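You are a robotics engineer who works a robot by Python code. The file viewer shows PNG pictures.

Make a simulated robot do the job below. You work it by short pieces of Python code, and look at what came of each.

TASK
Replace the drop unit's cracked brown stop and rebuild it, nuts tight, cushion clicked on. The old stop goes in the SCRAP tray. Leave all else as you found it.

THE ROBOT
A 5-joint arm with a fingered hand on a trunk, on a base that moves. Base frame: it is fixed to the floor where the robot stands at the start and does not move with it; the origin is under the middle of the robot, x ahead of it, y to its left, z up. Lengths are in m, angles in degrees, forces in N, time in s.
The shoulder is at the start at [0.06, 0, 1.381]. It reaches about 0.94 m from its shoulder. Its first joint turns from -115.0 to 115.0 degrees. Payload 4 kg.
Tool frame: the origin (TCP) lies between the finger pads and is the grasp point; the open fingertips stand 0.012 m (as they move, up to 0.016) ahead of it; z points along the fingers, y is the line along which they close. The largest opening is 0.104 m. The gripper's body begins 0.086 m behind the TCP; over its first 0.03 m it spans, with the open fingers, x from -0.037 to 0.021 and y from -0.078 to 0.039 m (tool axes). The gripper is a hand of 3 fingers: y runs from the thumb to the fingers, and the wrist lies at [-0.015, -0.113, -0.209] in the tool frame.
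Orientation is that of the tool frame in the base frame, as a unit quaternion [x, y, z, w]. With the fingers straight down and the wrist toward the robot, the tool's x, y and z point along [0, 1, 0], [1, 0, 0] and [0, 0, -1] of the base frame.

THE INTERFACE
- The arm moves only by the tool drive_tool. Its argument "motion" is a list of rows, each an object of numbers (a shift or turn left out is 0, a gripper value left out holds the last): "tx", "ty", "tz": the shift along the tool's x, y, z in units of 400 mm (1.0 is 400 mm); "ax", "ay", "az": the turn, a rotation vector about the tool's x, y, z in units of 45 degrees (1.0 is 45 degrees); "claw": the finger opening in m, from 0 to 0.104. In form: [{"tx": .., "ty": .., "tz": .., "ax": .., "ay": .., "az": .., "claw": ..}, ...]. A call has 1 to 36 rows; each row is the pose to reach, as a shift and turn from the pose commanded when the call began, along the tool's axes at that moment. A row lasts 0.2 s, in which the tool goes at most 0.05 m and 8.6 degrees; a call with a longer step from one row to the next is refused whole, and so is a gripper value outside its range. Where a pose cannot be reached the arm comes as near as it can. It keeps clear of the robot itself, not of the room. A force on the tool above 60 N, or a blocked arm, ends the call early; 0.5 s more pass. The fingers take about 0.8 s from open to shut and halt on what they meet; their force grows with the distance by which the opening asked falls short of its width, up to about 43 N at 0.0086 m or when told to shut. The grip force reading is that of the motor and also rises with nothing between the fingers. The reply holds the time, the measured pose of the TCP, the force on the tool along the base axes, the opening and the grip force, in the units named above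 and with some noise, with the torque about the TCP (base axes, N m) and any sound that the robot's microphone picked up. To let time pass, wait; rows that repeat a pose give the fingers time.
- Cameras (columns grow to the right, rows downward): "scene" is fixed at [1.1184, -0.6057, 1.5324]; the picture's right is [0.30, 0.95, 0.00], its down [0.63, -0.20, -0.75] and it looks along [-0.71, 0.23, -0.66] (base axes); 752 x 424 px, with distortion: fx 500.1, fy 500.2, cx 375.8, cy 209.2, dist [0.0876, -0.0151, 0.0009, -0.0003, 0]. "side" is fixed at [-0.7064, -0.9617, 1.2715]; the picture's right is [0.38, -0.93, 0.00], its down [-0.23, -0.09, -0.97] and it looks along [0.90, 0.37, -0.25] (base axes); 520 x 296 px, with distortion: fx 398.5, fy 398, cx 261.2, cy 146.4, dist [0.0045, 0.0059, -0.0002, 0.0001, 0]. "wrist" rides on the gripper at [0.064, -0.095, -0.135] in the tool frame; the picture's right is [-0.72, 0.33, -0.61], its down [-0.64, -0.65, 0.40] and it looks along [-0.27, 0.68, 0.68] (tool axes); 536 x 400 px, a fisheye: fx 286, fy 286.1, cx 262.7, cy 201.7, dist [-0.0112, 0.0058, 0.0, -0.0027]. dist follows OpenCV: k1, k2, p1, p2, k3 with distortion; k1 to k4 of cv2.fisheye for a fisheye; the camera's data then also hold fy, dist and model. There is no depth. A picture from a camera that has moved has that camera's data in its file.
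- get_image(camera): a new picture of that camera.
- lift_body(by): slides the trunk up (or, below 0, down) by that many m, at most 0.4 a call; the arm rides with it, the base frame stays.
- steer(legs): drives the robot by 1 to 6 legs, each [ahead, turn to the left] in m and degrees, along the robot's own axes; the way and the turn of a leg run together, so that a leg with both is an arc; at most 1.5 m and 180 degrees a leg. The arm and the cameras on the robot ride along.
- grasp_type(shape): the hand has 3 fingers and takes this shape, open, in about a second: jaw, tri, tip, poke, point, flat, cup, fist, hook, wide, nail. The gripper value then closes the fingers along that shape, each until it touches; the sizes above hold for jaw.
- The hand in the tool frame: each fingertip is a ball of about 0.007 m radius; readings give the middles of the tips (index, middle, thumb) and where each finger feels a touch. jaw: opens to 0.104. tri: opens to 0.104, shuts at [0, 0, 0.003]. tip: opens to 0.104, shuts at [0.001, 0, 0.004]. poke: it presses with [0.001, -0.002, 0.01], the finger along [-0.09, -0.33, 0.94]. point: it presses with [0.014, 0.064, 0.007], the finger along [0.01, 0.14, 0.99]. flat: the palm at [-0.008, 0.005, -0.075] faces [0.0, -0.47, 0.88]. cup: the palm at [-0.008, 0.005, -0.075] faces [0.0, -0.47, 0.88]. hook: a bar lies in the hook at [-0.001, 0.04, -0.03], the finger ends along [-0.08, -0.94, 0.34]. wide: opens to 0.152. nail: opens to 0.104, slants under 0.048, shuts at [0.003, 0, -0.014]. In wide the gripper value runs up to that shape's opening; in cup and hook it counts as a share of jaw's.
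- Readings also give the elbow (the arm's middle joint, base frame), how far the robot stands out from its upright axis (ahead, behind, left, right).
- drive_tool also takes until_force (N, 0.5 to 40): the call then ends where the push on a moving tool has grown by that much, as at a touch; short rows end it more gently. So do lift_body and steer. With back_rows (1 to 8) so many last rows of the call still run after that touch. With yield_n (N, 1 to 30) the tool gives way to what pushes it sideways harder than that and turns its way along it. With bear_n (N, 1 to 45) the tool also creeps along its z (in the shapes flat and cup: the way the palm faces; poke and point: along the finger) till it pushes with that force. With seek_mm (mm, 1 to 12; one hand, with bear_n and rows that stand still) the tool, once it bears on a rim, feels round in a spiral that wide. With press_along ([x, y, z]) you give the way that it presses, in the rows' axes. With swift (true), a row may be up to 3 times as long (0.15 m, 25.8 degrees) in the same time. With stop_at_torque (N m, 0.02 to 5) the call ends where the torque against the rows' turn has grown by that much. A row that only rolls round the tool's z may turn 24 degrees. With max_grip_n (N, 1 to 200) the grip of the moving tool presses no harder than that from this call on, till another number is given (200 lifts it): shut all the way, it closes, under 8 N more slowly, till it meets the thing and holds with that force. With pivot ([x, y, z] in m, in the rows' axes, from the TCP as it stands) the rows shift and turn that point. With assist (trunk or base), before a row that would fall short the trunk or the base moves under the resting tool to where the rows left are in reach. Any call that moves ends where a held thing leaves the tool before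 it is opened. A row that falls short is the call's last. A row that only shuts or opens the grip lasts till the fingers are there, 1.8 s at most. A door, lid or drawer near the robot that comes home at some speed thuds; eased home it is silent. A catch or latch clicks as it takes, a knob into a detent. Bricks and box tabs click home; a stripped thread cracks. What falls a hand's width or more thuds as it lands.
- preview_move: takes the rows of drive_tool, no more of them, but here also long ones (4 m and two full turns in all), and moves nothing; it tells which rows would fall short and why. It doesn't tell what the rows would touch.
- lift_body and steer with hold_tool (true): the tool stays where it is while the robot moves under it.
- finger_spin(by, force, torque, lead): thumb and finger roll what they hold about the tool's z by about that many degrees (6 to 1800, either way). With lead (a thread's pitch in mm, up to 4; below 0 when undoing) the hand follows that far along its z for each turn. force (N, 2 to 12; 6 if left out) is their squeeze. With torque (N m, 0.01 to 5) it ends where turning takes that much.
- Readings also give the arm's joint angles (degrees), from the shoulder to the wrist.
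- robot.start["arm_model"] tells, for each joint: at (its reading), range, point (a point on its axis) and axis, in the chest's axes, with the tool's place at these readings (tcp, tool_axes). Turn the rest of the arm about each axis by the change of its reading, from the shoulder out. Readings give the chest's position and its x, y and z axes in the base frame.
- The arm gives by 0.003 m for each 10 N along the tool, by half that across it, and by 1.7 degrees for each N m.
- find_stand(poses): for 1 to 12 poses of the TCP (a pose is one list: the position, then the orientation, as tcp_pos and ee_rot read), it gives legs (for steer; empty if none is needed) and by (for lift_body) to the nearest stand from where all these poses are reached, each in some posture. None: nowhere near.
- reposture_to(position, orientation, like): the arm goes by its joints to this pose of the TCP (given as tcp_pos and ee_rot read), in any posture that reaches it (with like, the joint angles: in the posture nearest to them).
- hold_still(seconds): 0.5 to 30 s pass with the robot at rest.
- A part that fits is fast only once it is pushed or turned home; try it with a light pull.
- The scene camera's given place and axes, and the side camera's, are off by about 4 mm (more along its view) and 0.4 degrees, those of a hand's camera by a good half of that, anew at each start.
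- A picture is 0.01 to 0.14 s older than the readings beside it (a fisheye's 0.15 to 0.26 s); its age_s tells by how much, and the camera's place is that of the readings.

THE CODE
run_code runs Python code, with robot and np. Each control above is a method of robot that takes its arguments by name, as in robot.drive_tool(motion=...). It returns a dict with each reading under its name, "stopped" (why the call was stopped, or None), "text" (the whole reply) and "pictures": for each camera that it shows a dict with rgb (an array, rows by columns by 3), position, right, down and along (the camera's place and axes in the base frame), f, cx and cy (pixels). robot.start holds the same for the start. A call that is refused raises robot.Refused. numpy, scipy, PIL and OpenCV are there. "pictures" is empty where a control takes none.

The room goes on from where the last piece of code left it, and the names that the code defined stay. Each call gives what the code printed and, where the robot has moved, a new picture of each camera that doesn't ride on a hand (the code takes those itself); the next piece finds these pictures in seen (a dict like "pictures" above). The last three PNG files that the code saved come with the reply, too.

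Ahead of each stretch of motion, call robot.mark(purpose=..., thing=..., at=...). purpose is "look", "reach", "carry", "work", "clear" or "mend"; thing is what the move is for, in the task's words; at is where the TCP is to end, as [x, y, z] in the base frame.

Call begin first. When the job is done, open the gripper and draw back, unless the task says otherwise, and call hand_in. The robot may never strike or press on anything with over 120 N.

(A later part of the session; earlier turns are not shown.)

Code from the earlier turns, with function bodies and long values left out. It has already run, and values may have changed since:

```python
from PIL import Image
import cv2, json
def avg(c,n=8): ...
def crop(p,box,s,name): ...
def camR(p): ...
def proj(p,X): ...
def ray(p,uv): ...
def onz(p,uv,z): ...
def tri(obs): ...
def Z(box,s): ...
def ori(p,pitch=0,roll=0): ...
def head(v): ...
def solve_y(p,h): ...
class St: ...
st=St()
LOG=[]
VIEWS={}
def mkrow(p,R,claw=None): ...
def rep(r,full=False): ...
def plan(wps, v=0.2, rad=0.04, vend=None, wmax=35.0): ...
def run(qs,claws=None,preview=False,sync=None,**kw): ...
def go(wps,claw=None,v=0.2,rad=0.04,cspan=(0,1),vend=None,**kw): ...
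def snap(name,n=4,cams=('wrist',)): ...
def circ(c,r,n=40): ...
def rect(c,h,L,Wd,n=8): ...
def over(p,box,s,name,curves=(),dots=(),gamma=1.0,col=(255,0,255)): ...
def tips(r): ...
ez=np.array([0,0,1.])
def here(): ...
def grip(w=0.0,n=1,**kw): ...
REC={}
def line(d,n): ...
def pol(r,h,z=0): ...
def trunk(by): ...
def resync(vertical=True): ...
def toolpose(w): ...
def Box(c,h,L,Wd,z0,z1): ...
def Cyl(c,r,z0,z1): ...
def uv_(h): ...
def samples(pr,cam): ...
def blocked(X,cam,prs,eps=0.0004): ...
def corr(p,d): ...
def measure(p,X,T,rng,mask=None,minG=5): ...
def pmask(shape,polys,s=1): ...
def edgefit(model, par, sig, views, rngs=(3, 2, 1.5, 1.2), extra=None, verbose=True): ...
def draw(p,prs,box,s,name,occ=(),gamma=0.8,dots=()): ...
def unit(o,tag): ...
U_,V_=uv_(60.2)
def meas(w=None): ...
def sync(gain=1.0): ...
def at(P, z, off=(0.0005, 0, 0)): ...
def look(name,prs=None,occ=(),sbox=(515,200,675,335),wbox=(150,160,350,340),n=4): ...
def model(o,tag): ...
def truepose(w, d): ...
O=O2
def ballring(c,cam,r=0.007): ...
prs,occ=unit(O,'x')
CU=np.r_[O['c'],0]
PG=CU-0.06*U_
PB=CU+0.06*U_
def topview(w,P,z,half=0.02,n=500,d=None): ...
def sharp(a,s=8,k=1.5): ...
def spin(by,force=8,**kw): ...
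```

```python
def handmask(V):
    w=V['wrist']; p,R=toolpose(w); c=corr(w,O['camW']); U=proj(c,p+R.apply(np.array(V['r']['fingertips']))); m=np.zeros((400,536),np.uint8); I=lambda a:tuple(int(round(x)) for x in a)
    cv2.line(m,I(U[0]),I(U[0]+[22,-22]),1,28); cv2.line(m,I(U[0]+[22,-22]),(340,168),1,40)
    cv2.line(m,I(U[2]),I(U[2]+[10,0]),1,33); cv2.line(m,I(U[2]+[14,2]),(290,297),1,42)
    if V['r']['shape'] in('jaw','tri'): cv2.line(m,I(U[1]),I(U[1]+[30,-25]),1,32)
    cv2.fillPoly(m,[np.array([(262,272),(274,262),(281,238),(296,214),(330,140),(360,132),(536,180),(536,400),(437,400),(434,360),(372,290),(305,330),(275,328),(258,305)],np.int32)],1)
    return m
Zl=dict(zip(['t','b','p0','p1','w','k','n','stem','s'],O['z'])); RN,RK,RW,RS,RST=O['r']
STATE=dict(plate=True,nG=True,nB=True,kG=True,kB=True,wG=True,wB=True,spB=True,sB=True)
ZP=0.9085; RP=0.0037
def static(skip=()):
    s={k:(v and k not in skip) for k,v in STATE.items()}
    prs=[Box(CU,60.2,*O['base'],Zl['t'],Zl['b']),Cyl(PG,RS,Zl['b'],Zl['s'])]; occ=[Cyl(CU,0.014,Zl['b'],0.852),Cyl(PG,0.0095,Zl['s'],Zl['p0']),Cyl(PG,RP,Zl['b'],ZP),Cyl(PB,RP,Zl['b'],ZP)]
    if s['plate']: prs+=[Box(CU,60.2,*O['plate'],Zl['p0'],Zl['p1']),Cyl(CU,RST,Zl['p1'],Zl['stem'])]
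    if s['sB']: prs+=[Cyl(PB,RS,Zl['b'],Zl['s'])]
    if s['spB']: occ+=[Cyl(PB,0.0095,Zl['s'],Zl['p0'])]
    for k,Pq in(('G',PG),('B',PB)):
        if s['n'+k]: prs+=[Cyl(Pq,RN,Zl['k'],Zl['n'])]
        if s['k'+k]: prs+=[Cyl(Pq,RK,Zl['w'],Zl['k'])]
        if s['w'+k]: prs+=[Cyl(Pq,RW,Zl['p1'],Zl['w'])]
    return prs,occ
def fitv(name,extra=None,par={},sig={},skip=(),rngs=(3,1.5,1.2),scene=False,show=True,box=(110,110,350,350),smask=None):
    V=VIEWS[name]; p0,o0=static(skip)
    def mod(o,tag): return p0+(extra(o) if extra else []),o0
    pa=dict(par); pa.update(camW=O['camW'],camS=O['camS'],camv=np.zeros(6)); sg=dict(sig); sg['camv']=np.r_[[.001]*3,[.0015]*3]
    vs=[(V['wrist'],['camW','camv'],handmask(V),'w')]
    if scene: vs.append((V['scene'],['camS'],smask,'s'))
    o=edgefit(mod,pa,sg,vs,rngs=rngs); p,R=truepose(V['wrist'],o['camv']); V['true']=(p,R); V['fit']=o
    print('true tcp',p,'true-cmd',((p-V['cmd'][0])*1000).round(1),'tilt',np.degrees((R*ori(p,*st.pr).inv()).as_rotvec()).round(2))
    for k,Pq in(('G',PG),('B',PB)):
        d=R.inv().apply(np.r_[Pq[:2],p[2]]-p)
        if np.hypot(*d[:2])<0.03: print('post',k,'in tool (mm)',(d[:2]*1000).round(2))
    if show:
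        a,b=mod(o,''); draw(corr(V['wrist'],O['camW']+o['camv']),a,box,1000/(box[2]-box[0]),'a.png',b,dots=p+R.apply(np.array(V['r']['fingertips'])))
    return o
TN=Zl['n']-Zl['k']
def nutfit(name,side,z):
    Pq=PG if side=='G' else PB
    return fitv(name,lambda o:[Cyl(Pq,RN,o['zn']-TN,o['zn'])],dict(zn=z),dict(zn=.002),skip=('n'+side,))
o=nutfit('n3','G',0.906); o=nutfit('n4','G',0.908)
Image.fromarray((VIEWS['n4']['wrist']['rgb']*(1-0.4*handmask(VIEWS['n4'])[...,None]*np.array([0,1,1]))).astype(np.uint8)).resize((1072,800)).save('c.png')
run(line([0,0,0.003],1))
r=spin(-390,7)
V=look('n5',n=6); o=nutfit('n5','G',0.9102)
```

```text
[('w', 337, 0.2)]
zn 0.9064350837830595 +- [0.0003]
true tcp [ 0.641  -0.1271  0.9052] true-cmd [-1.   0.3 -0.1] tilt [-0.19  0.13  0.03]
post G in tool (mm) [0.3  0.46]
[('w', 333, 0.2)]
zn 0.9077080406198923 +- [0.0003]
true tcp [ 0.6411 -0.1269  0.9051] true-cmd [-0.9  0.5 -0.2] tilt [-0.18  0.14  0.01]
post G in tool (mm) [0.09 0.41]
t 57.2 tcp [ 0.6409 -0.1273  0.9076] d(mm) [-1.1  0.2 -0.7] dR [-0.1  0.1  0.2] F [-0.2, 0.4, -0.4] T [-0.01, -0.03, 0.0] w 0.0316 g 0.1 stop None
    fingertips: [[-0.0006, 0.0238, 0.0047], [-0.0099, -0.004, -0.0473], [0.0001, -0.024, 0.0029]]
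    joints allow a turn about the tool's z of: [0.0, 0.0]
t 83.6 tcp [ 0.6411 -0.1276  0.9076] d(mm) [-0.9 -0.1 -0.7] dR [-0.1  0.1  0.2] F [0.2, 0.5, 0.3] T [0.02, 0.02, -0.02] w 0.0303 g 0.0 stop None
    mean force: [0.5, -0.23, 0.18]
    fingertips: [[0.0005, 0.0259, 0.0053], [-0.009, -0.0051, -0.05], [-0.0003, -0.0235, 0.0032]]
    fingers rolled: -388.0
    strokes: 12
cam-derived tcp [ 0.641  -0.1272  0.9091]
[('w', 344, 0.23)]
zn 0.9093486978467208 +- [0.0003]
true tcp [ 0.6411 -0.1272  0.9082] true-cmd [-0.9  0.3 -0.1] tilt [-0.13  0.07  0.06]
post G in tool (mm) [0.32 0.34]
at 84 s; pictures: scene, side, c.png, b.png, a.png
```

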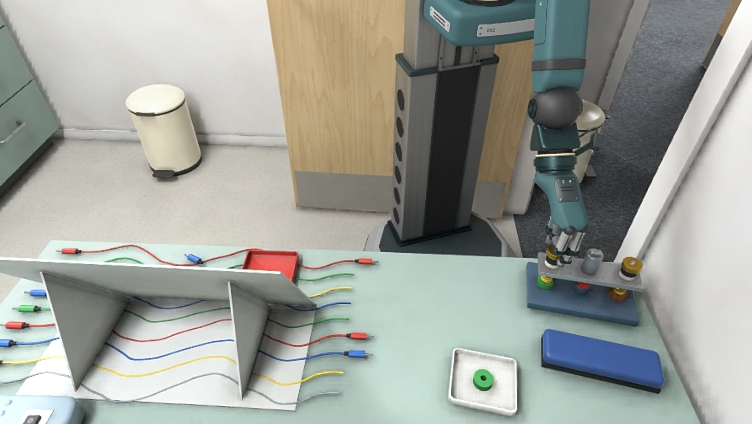

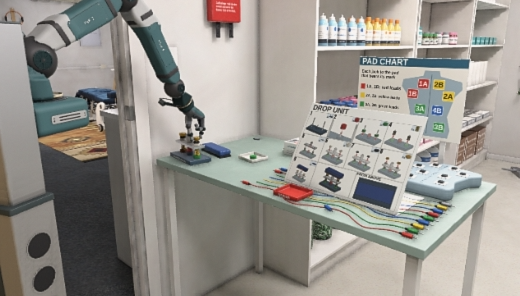

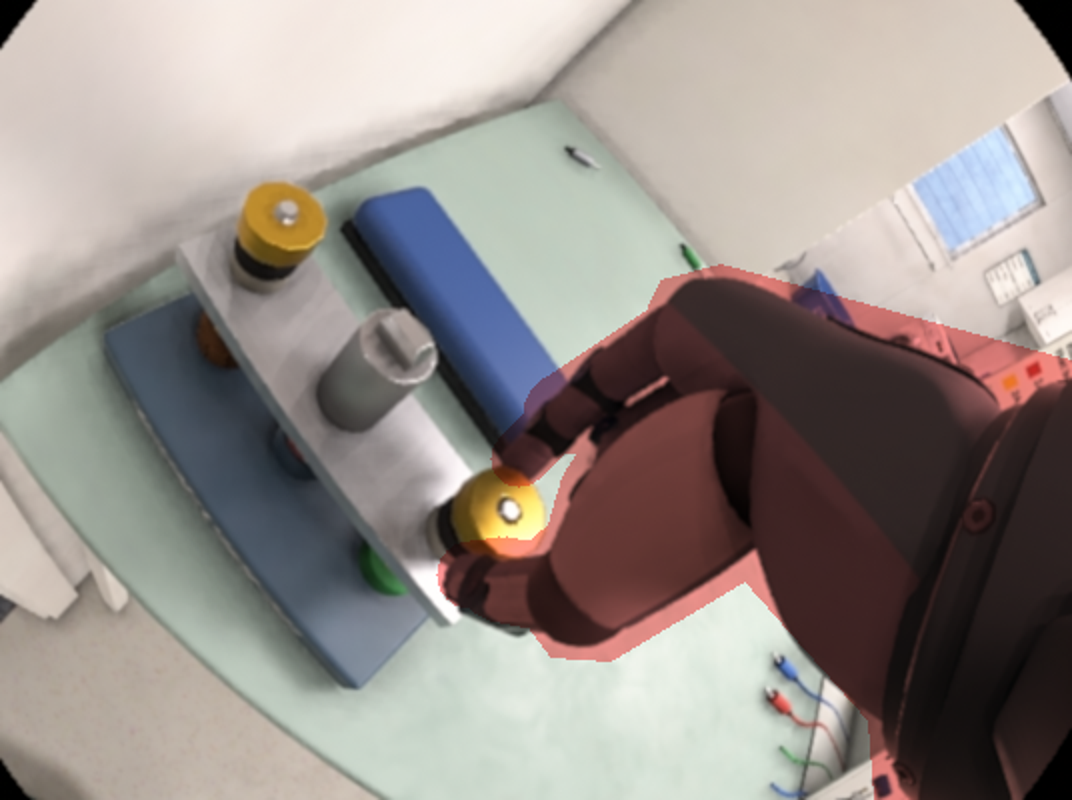

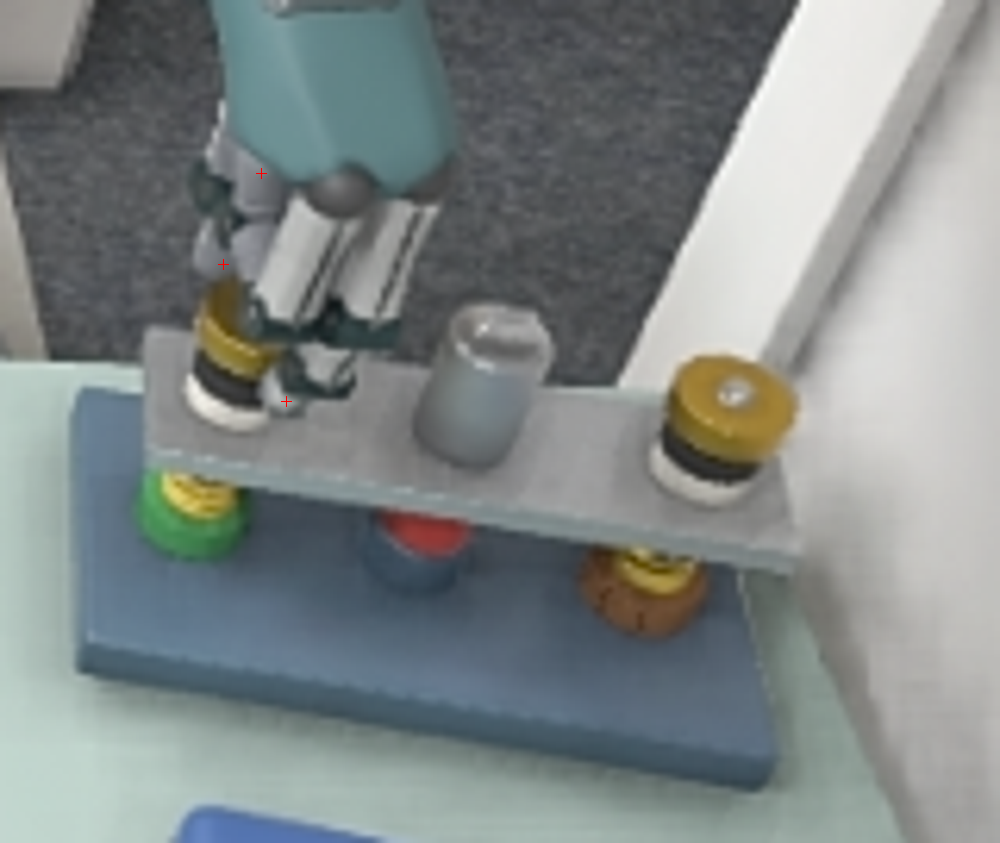

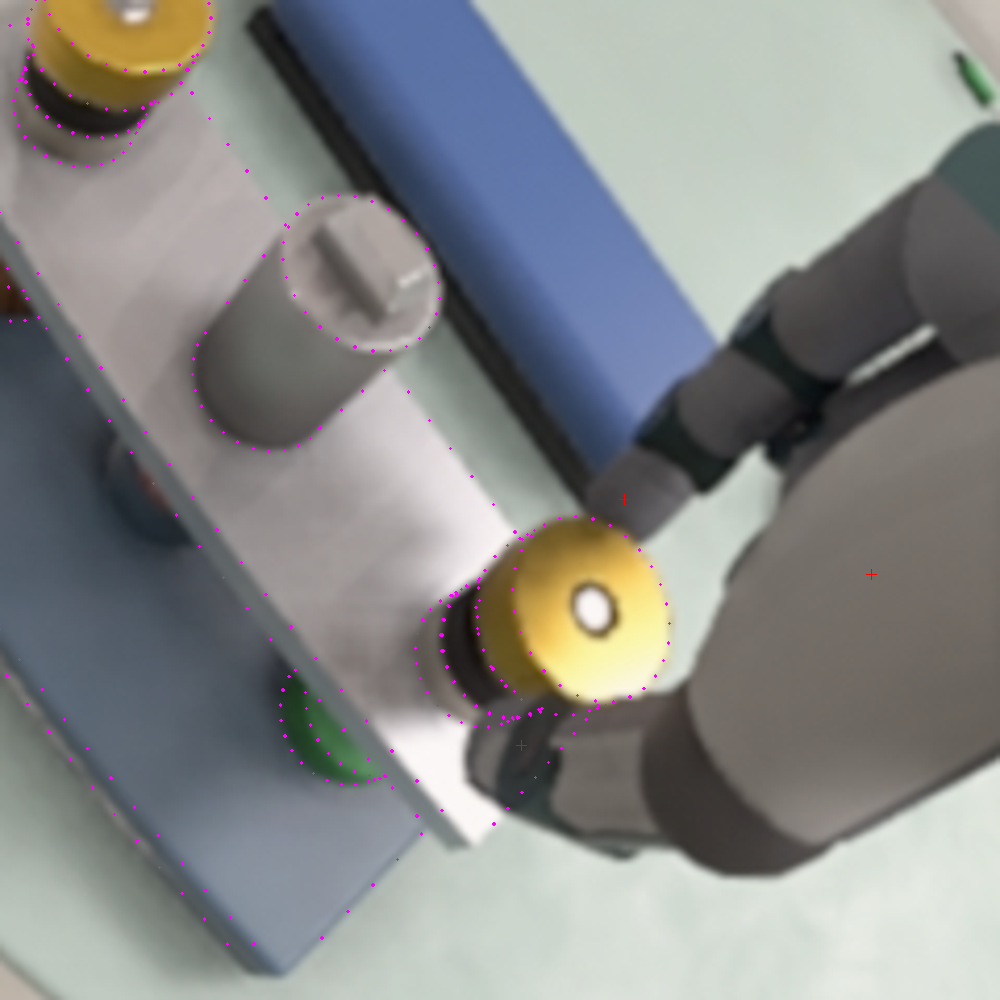

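```python
import io,contextlib
def quiet(f,*a,**k):
    with contextlib.redirect_stdout(io.StringIO()): return f(*a,**k)
zn=0.90935; cnt=6
def undo_step(side,zn,by=-390,force=7,dz=0.0016,sgn=1):
    global cnt
    quiet(run,line([0,0,dz],1))
    r=spin(by,force); nm='n%d'%cnt; cnt+=1
    snap(nm,4,cams=('wrist','scene','side')); o=quiet(nutfit,nm,side,zn+0.0015*(-by/390))
    p,R=VIEWS[nm]['true']; Pq=PG if side=='G' else PB
    print(nm,'nut top %.4f'%o['zn'],'rise %.2f'%((o['zn']-zn)*1000),'tcp',p,'post in tool',(R.inv().apply(np.r_[Pq[:2],p[2]]-p)[:2]*1000).round(2))
    return float(o['zn']),r
for i in range(3):
    z1,r=undo_step('G',zn,dz=0.0017); d=z1-zn; zn=z1
    if d<0.0008 or r['stopped'] or 'heard' in r['text']: break
V=VIEWS['n%d'%(cnt-1)]; over(corr(V['scene'],O['camS']),(525,225,605,295),12,'b.png',gamma=.8); over(V['side'],(165,115,215,165),18,'c.png')
```

```text
t 110.8 tcp [ 0.641  -0.1269  0.9097] d(mm) [-1.   0.6 -0.3] dR [-0.1  0.1  0.2] F [-0.2, -0.1, 0.1] T [-0.01, 0.04, 0.0] w 0.0306 g 0.1 stop None
    mean force: [2.09, -0.86, 0.04]
    fingertips: [[0.0031, 0.0232, 0.0043], [-0.0082, -0.003, -0.0511], [-0.0033, -0.0241, 0.003]]
    fingers rolled: -386.0
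    strokes: 12
n6 nut top 0.9106 rise 1.21 tcp [ 0.6411 -0.1268  0.9097] post in tool [-0.06  0.47]
t 136.3 tcp [ 0.6417 -0.1287  0.9118] d(mm) [-0.3 -1.2  0.1] dR [-0.1  0.1  0.2] F [0.3, -1.0, -0.1] T [0.0, 0.0, 0.01] w 0.0356 g 0.0 stop None
    mean force: [1.47, -0.14, -0.03]
    fingertips: [[0.0008, 0.0245, 0.0049], [-0.0077, -0.0032, -0.0516], [-0.0019, -0.0237, 0.0021]]
    fingers rolled: -388.0
    strokes: 11
n7 nut top 0.9110 rise 0.40 tcp [ 0.6414 -0.1273  0.9113] post in tool [0.36 0.01]
at 136 s; pictures: scene, side, a.png, b.png, c.png
```

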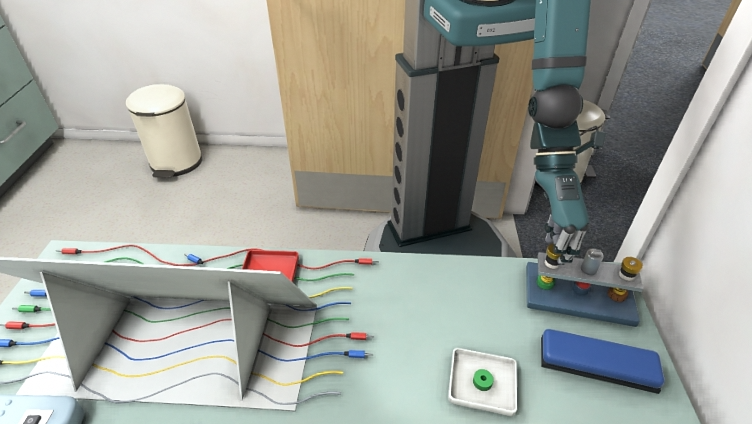

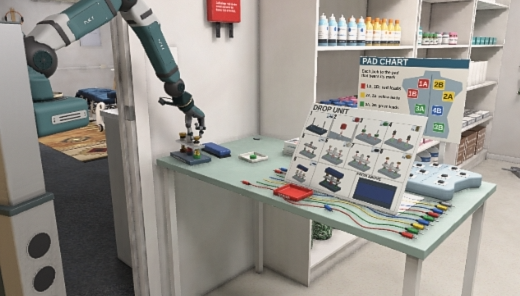

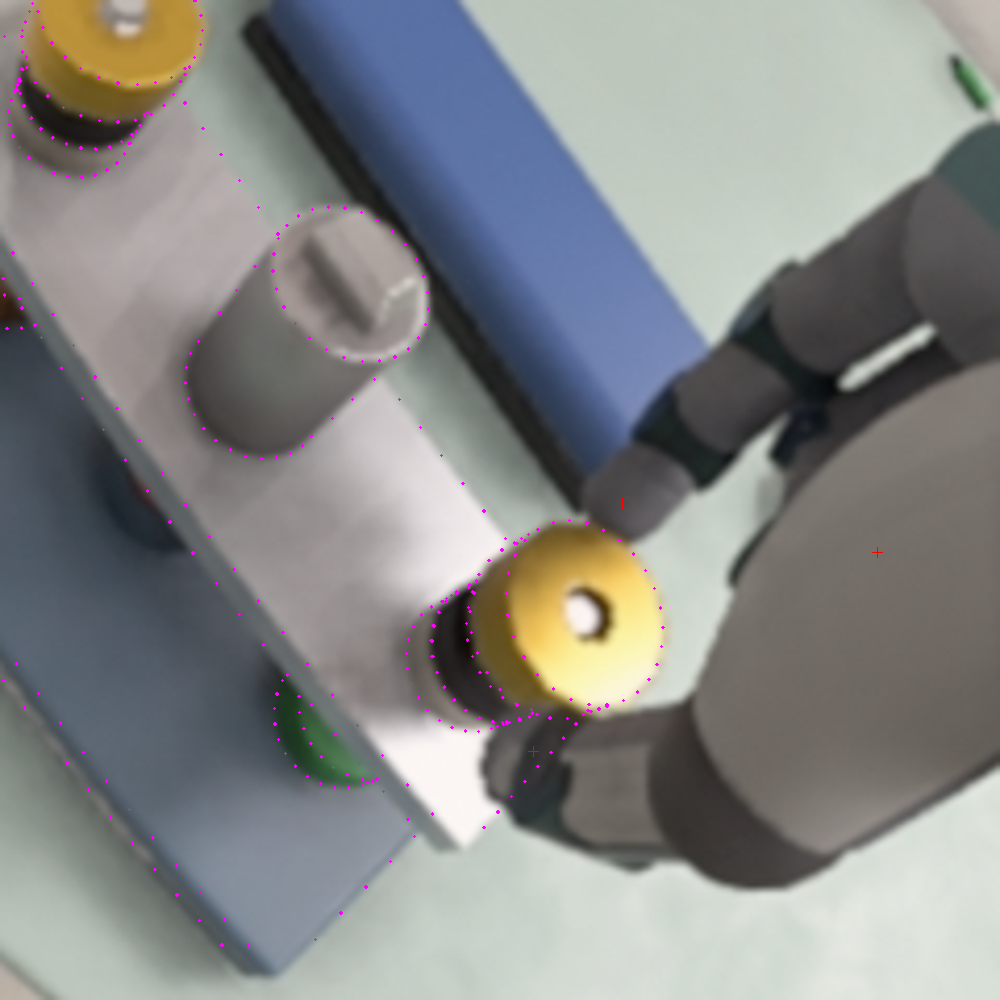

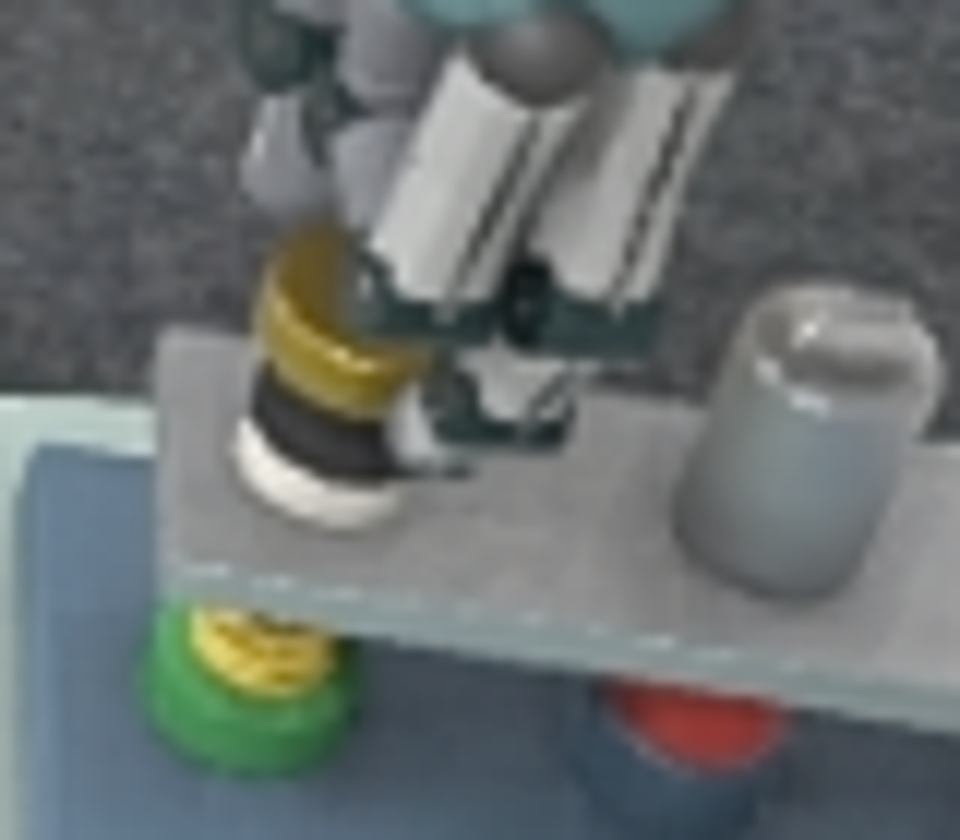

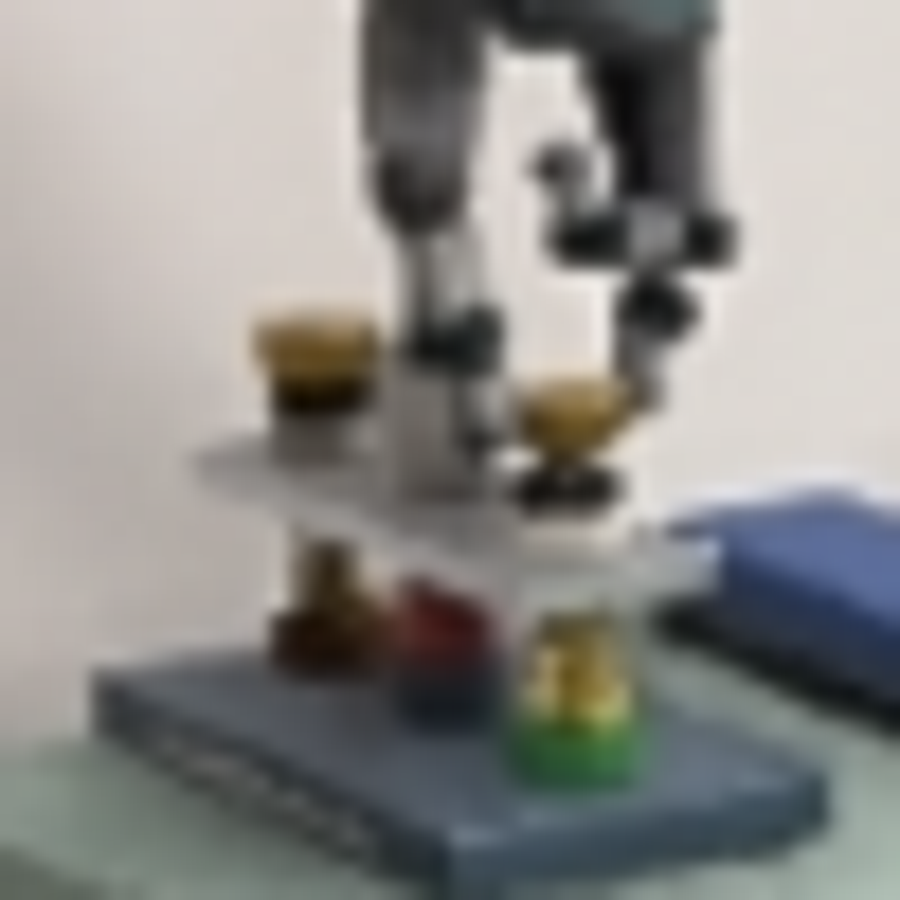

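```python
grip(0.0,max_grip_n=10)
snap('g1',4,cams=('wrist','scene','side')); o=nutfit('g1','G',0.911)
REC['nutG_on']=(here().copy(),VIEWS['g1']['true'],float(o['zn']))
r=run(line([0,0,0.014],5),until_force=4)
V=look('g2',n=4)
```

```text
t 137.2 tcp [ 0.6417 -0.1286  0.9115] d(mm) [-0.3 -1.1 -0.2] dR [-0.1  0.1  0.2] F [0.0, 0.1, -0.1] T [-0.01, 0.0, -0.02] w 0.0249 g 10.2 stop None
    mean force: [0.1, 0.09, -0.01]
    fingertips: [[-0.0004, 0.0199, 0.0036], [-0.0095, -0.0038, -0.0495], [-0.0003, -0.0179, 0.0029]]
    touch: [[-0.0017, 0.0162, 0.0036], -, [0.0002, -0.0128, 0.0033]]
    joints allow a turn about the tool's z of: [0.0, 0.0]
[('w', 339, 0.21)]
zn 0.9105554487609965 +- [0.0003]
true tcp [ 0.6416 -0.1272  0.9114] true-cmd [-0.5  0.3 -0.3] tilt [-0.1   0.11  0.05]
post G in tool (mm) [ 0.21 -0.08]
t 138.6 tcp [ 0.6414 -0.1271  0.9261] d(mm) [-0.6  0.4  0.4] dR [-0.1  0.1  0.2] F [0.0, 0.0, 1.0] T [0.01, -0.01, -0.02] w 0.0233 g 10.6 stop None
    fingertips: [[-0.0004, 0.0199, 0.0036], [-0.0084, -0.0028, -0.0576], [-0.0005, -0.0181, 0.0024]]
    touch: [[-0.0011, 0.0158, 0.0042], -, [0.0009, -0.0132, 0.0025]]
    joints allow a turn about the tool's z of: [0.0, 0.0]
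cam-derived tcp [ 0.642  -0.1271  0.9261]
at 139 s; pictures: scene, side, a.png, b.png
```

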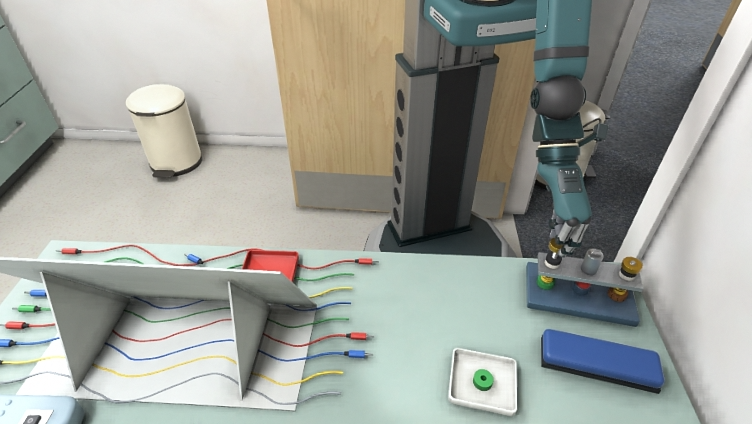

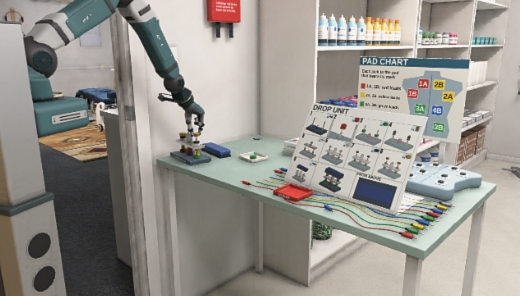

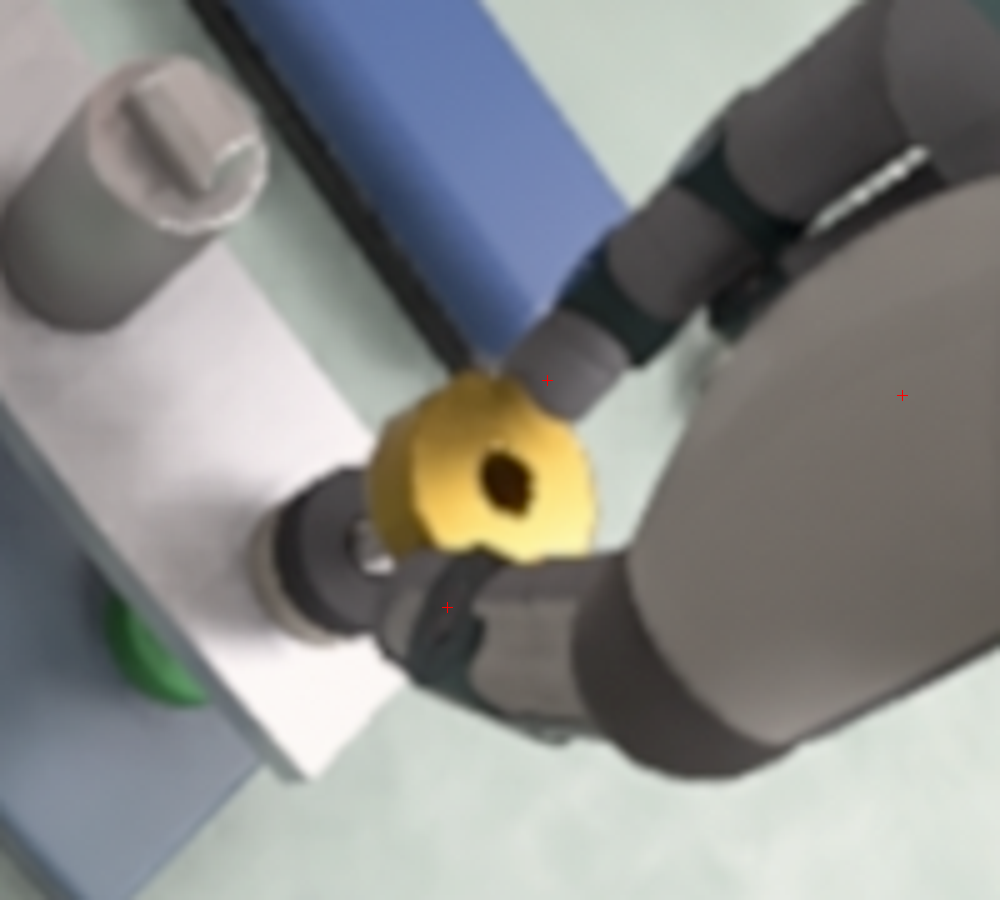

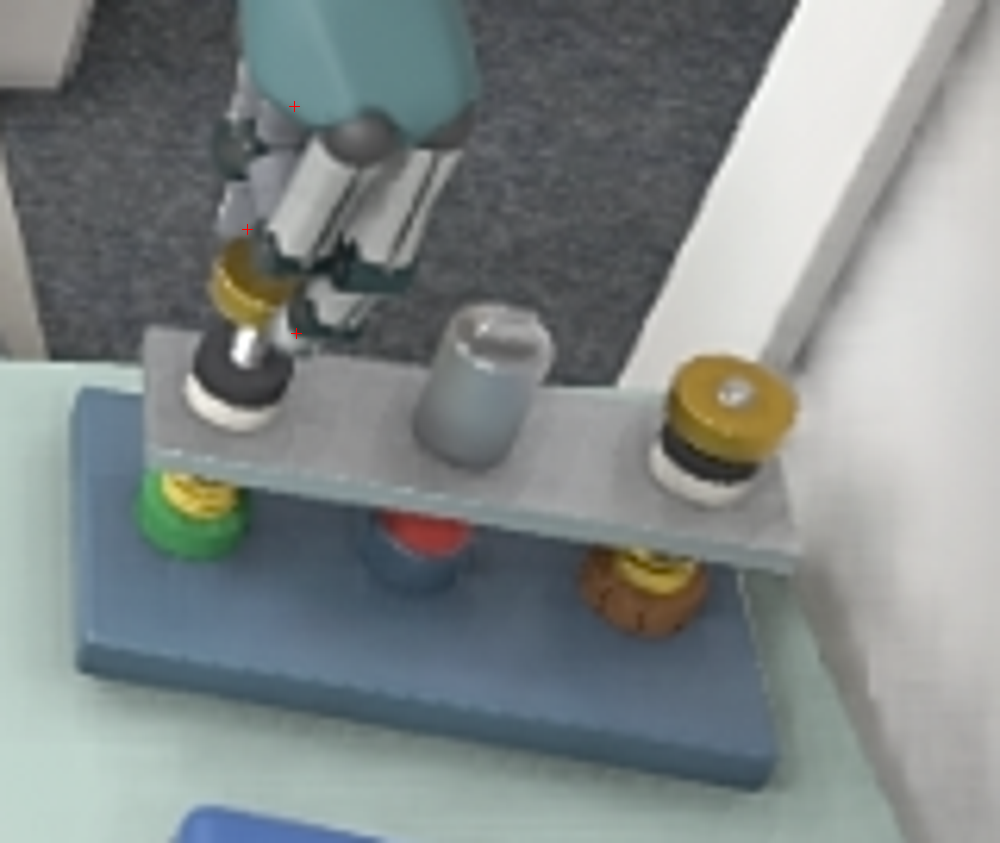

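```python
SPOT=dict(nG=pol(0.568,-35.0),nB=pol(0.568,-30.0),kG=pol(0.568,-25.0),kB=pol(0.568,-20.0),wG=pol(0.635,-25.3),wB=pol(0.635,-20.7))
STATE['nG']=False
def setdown(key,zc,thing,zup=0.938):
    s=SPOT[key]; T=np.r_[s[:2],zc]
    robot.mark(purpose='carry',thing=thing,at=T.tolist())
    p=st.p.copy(); wp=[]
    if p[2]<zup-0.002: wp.append(np.r_[p[:2],zup])
    # stay high until past the unit's right end
    a=np.r_[p[:2],zup]; b=np.r_[s[:2],zup]; ua=(a-CU)@U_; ub=(b-CU)@U_
    f=np.clip((ua+0.095)/(ua-ub),0.05,0.8); wp.append(a+(b-a)*f)
    wp+=[np.r_[s[:2],zc+0.05],np.r_[s[:2],zc+0.006]]
    go(wp,rad=[0.012,0.04,0.03][-(len(wp)-1):],v=0.18)
    r=run(line([0,0,-0.011],5),until_force=2)
    REC[key+'_table']=(here().copy(),LOG[-1])
    return r
r=setdown('nG',0.8152,'nut')
V=look('p1',sbox=(380,200,540,330))
```

```text
t 141.1 tcp [ 0.5252 -0.3269  0.821 ] d(mm) [-0.1 -1.1 -0.2] dR [0.1 0.2 0.2] F [-0.1, -0.1, -1.4] T [-0.01, -0.03, -0.01] w 0.0235 g 9.7 stop None
    fingertips: [[-0.0004, 0.0199, 0.0036], [-0.0088, -0.0017, -0.0591], [-0.0004, -0.0187, 0.0033]]
    touch: [[-0.001, 0.0152, 0.004], -, [0.0008, -0.0132, 0.0029]]
    joints allow a turn about the tool's z of: [0.0, 0.0]
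t 142.5 tcp [ 0.5243 -0.3258  0.8143] d(mm) [-1.  -0.   4.1] dR [0.1 0.2 0.2] F [-0.9, 0.6, 0.4] T [-0.01, -0.01, -0.03] w 0.0236 g 9.8 stop stopped in row 5: the force on the tool changed by as much as was asked; the commanded pose now lies on the row's line, as far along as the tool got
    fingertips: [[0.0, 0.0184, 0.0042], [-0.0088, -0.0017, -0.0591], [-0.0004, -0.0187, 0.0033]]
    touch: [[-0.0012, 0.0146, 0.0037], -, [0.0007, -0.0127, 0.0025]]
    joints allow a turn about the tool's z of: [0.0, 0.0]
    stopped in row 5: the force on the tool changed by as much as was asked; the commanded pose now lies on the row's line, as far along as the tool got
cam-derived tcp [ 0.5253 -0.3251  0.8151]
at 142 s; pictures: scene, side, a.png, b.png
```

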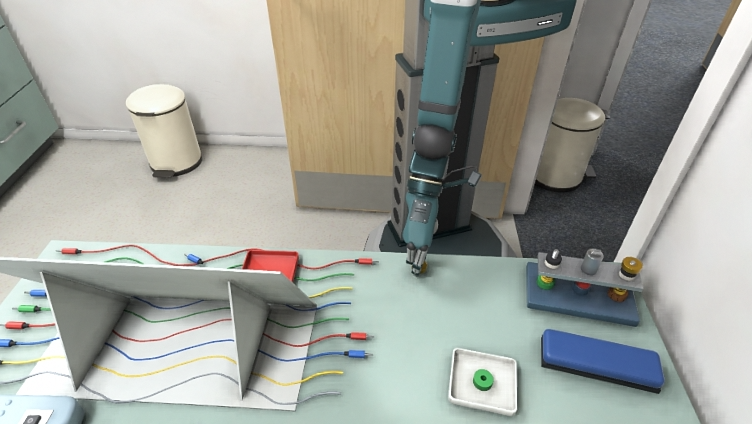

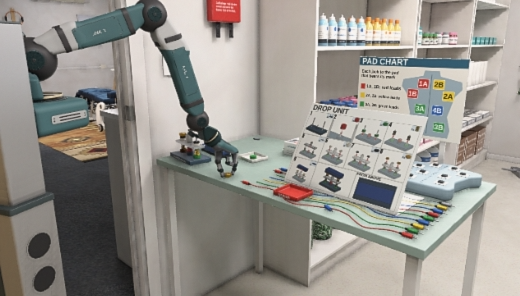

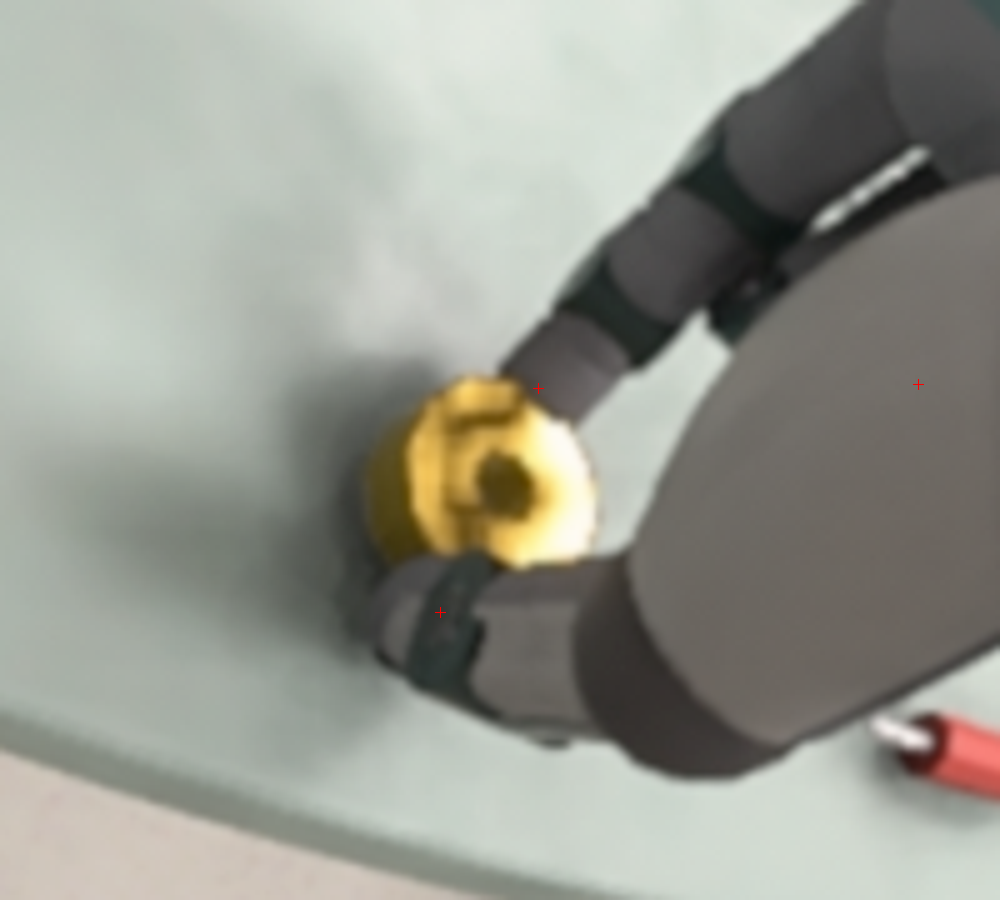

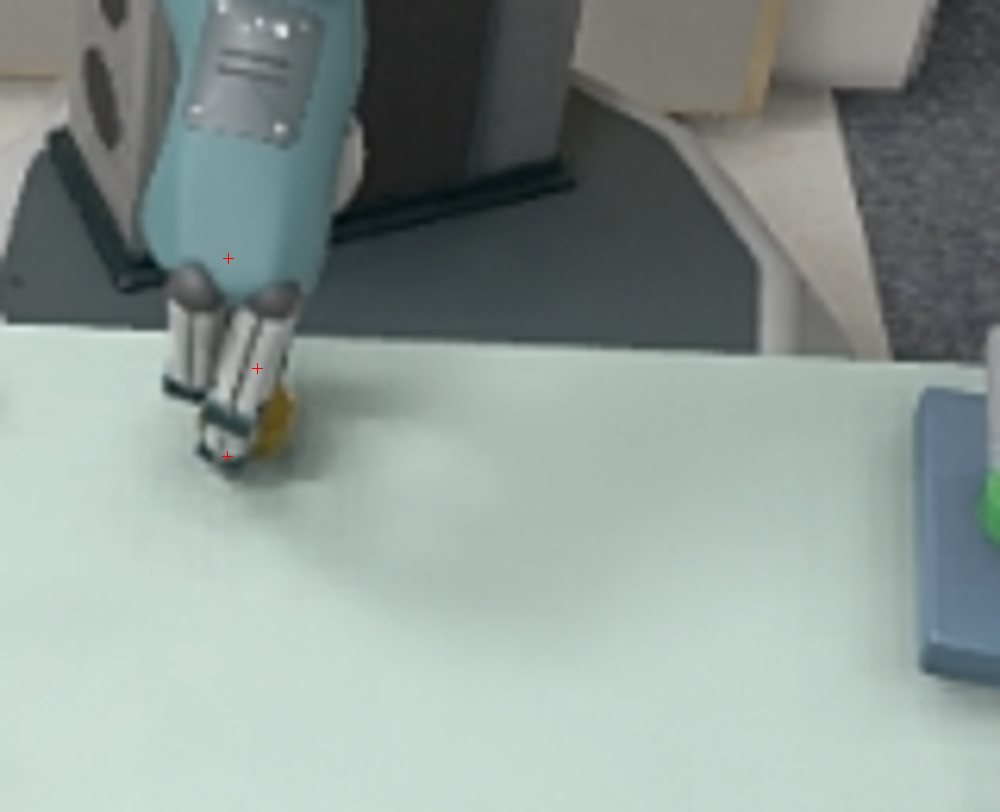

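```python
def release(thing,w):
    robot.mark(purpose='clear',thing=thing,at=(st.p+ez*0.03).tolist())
    return grip(w)
def reach_post(Pq,z,thing,claw,zup=0.94,off=(0,0.0003,0)):
    T=at(Pq,z,off); robot.mark(purpose='reach',thing=thing,at=T.tolist())
    p=st.p.copy(); a=np.r_[p[:2],zup]; b=np.r_[T[:2],zup]; ua=(a-CU)@U_; ub=(b-CU)@U_
    f=np.clip((-0.105-ua)/(ub-ua),0.15,0.9)
    return go([np.r_[p[:2],p[2]+0.05],a+(b-a)*f,b,T],rad=[0.03,0.04,0.016],v=0.18,claw=claw,cspan=(0.2,0.6))
release('nut',0.042)
reach_post(PB,0.906,'nut',0.044,zup=0.945)
V=look('m1'); o=fitv('m1',box=(150,150,350,350))
```

```text
t 144.0 tcp [ 0.5244 -0.3258  0.8143] d(mm) [-0.9 -0.   0. ] dR [0.1 0.2 0.2] F [0.3, 0.0, -0.7] T [-0.02, 0.0, 0.01] w 0.0422 g 0.0 stop None
    mean force: [-0.04, 0.14, 0.07]
    fingertips: [[0.0, 0.0277, 0.0031], [-0.0095, -0.0035, -0.0488], [0.0, -0.0292, 0.0024]]
    joints allow a turn about the tool's z of: [0.0, 0.0]
t 147.4 tcp [ 0.701  -0.0237  0.907 ] d(mm) [ 0.1 -0.9  1. ] dR [-0.1 -0.1  0.3] F [0.3, -0.6, -0.1] T [-0.01, 0.0, 0.03] w 0.0427 g 0.1 stop None
    fingertips: [[0.0, 0.0281, 0.0038], [-0.0088, -0.0025, -0.0467], [0.0001, -0.0302, 0.0027]]
    joints allow a turn about the tool's z of: [0.0, 0.0]
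cam-derived tcp [ 0.7023 -0.0242  0.9074]
[('w', 241, 0.21)]
true tcp [ 0.7019 -0.0234  0.9087] true-cmd [ 1.1 -0.6  2.7] tilt [-0.31  0.07  0.16]
post B in tool (mm) [ 0.57 -0.81]
at 147 s; pictures: scene, side, b.png, a.png
```

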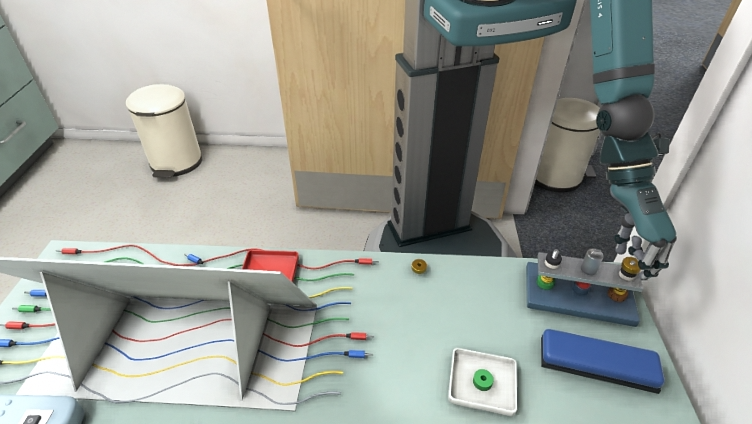

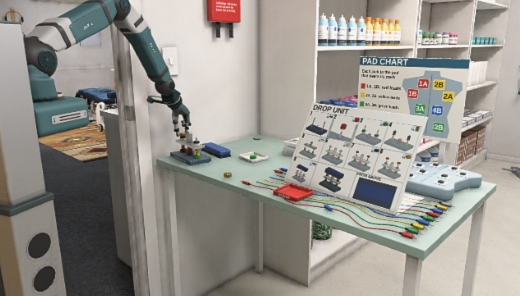

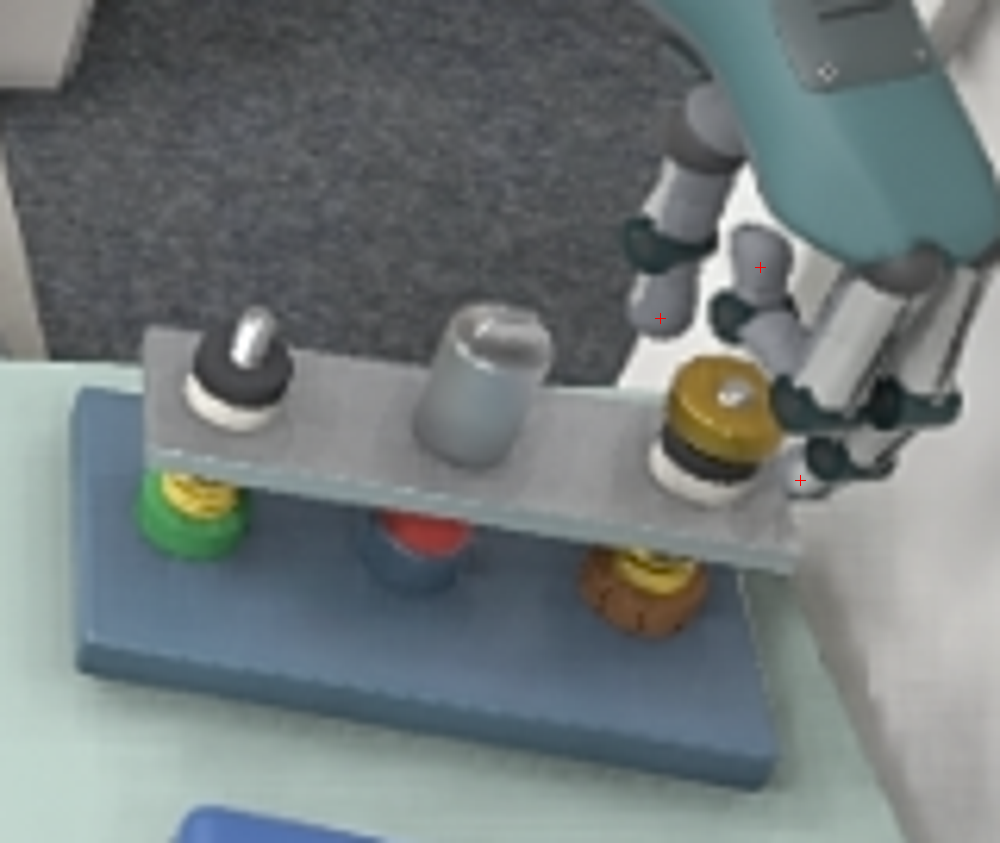

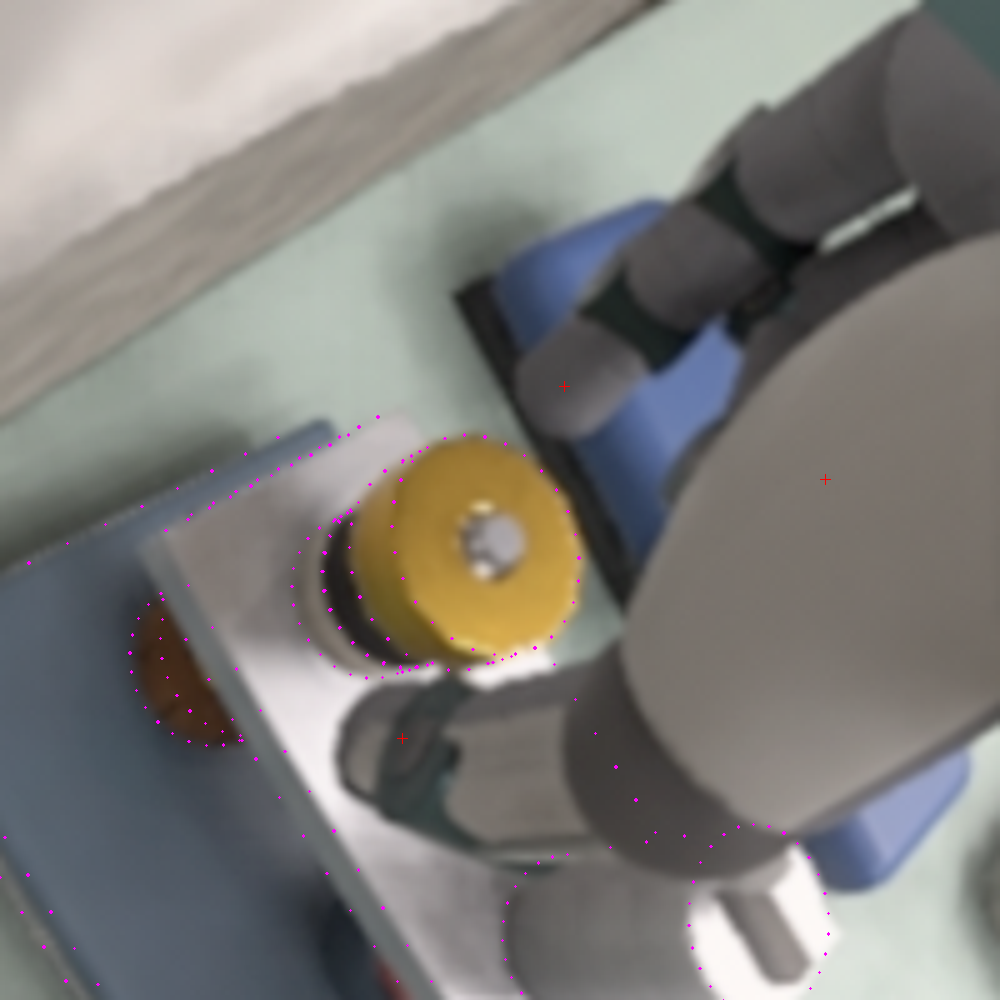

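```python
def settrue(p): st.p=np.array(p,float); st.R=ori(st.p,*st.pr)
settrue([0.7019,-0.0234,0.9082])
T=at(PB,0.9058,(0,0.0003,0))
run([np.r_[(st.p+T)/2,0,0],np.r_[T,0,0]],[0.040,0.036])
robot.mark(purpose='work',thing='nut',at=(T+ez*0.005).tolist())
r=spin(-390,10)
snap('m2',4,cams=('wrist','scene','side')); o=nutfit('m2','B',0.9075); zn=float(o['zn'])
if not r['stopped'] and zn>0.9065:
    for i in range(2):
        z1,r=undo_step('B',zn,dz=0.0016); d=z1-zn; zn=z1
        if d<0.0006 or r['stopped'] or 'heard' in r['text']: break
```

```text
t 148.3 tcp [ 0.699  -0.0223  0.9046] d(mm) [-1.9  0.5 -1.2] dR [-0.1 -0.1  0.3] F [1.4, -0.5, 0.1] T [0.0, -0.02, -0.03] w 0.0358 g 0.0 stop None
    fingertips: [[0.0009, 0.0229, 0.0033], [-0.0085, -0.0041, -0.0481], [-0.0005, -0.0221, 0.0018]]
    touch: [[0.0006, 0.0176, 0.0027], -, -]
    joints allow a turn about the tool's z of: [0.0, 0.0]
t 173.2 tcp [ 0.6988 -0.022   0.9044] d(mm) [-2.1  0.8 -1.4] dR [-0.1 -0.1  0.1] F [1.0, 0.1, -0.6] T [-0.03, 0.0, -0.03] w 0.0336 g 0.1 stop None
    mean force: [-0.73, 0.02, 0.15]
    fingertips: [[0.0024, 0.0262, 0.0038], [-0.0084, -0.0028, -0.0503], [-0.0001, -0.021, 0.0026]]
    fingers rolled: -389.0
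    strokes: 11
[('w', 230, 0.22)]
zn 0.9075886120673137 +- [0.0003]
true tcp [ 0.6997 -0.0221  0.9033] true-cmd [-1.2  0.7 -2.5] tilt [-0.16  0.03  0.07]
post B in tool (mm) [-0.64  1.55]
t 200.6 tcp [ 0.6983 -0.021   0.9063] d(mm) [-2.6  1.8 -1.1] dR [-0.1 -0.1  0.1] F [0.3, 0.0, -0.6] T [-0.01, 0.01, 0.0] w 0.0327 g 0.0 stop None
    mean force: [0.84, 0.02, -0.03]
    fingertips: [[0.0006, 0.0258, 0.0038], [-0.0076, -0.004, -0.0501], [-0.0007, -0.0214, 0.0025]]
    fingers rolled: -389.0
    strokes: 12
n8 nut top 0.9093 rise 1.69 tcp [ 0.6995 -0.0219  0.9055] post in tool [-0.84  1.71]
t 226.7 tcp [ 0.698  -0.0219  0.9056] d(mm) [-2.9  0.9 -3.4] dR [-0.1 -0.1  0.1] F [0.5, 0.0, 0.1] T [-0.01, -0.01, 0.0] w 0.0379 g 0.0 stop None
    mean force: [0.26, 0.32, -0.16]
    fingertips: [[0.0001, 0.0273, 0.0045], [-0.0092, -0.0027, -0.0482], [0.0008, -0.0219, 0.0024]]
    fingers rolled: -391.0
    strokes: 11
n9 nut top 0.9112 rise 1.90 tcp [ 0.699  -0.022   0.9063] post in tool [-0.66  2.24]
at 227 s; pictures: scene, side, a.png
```

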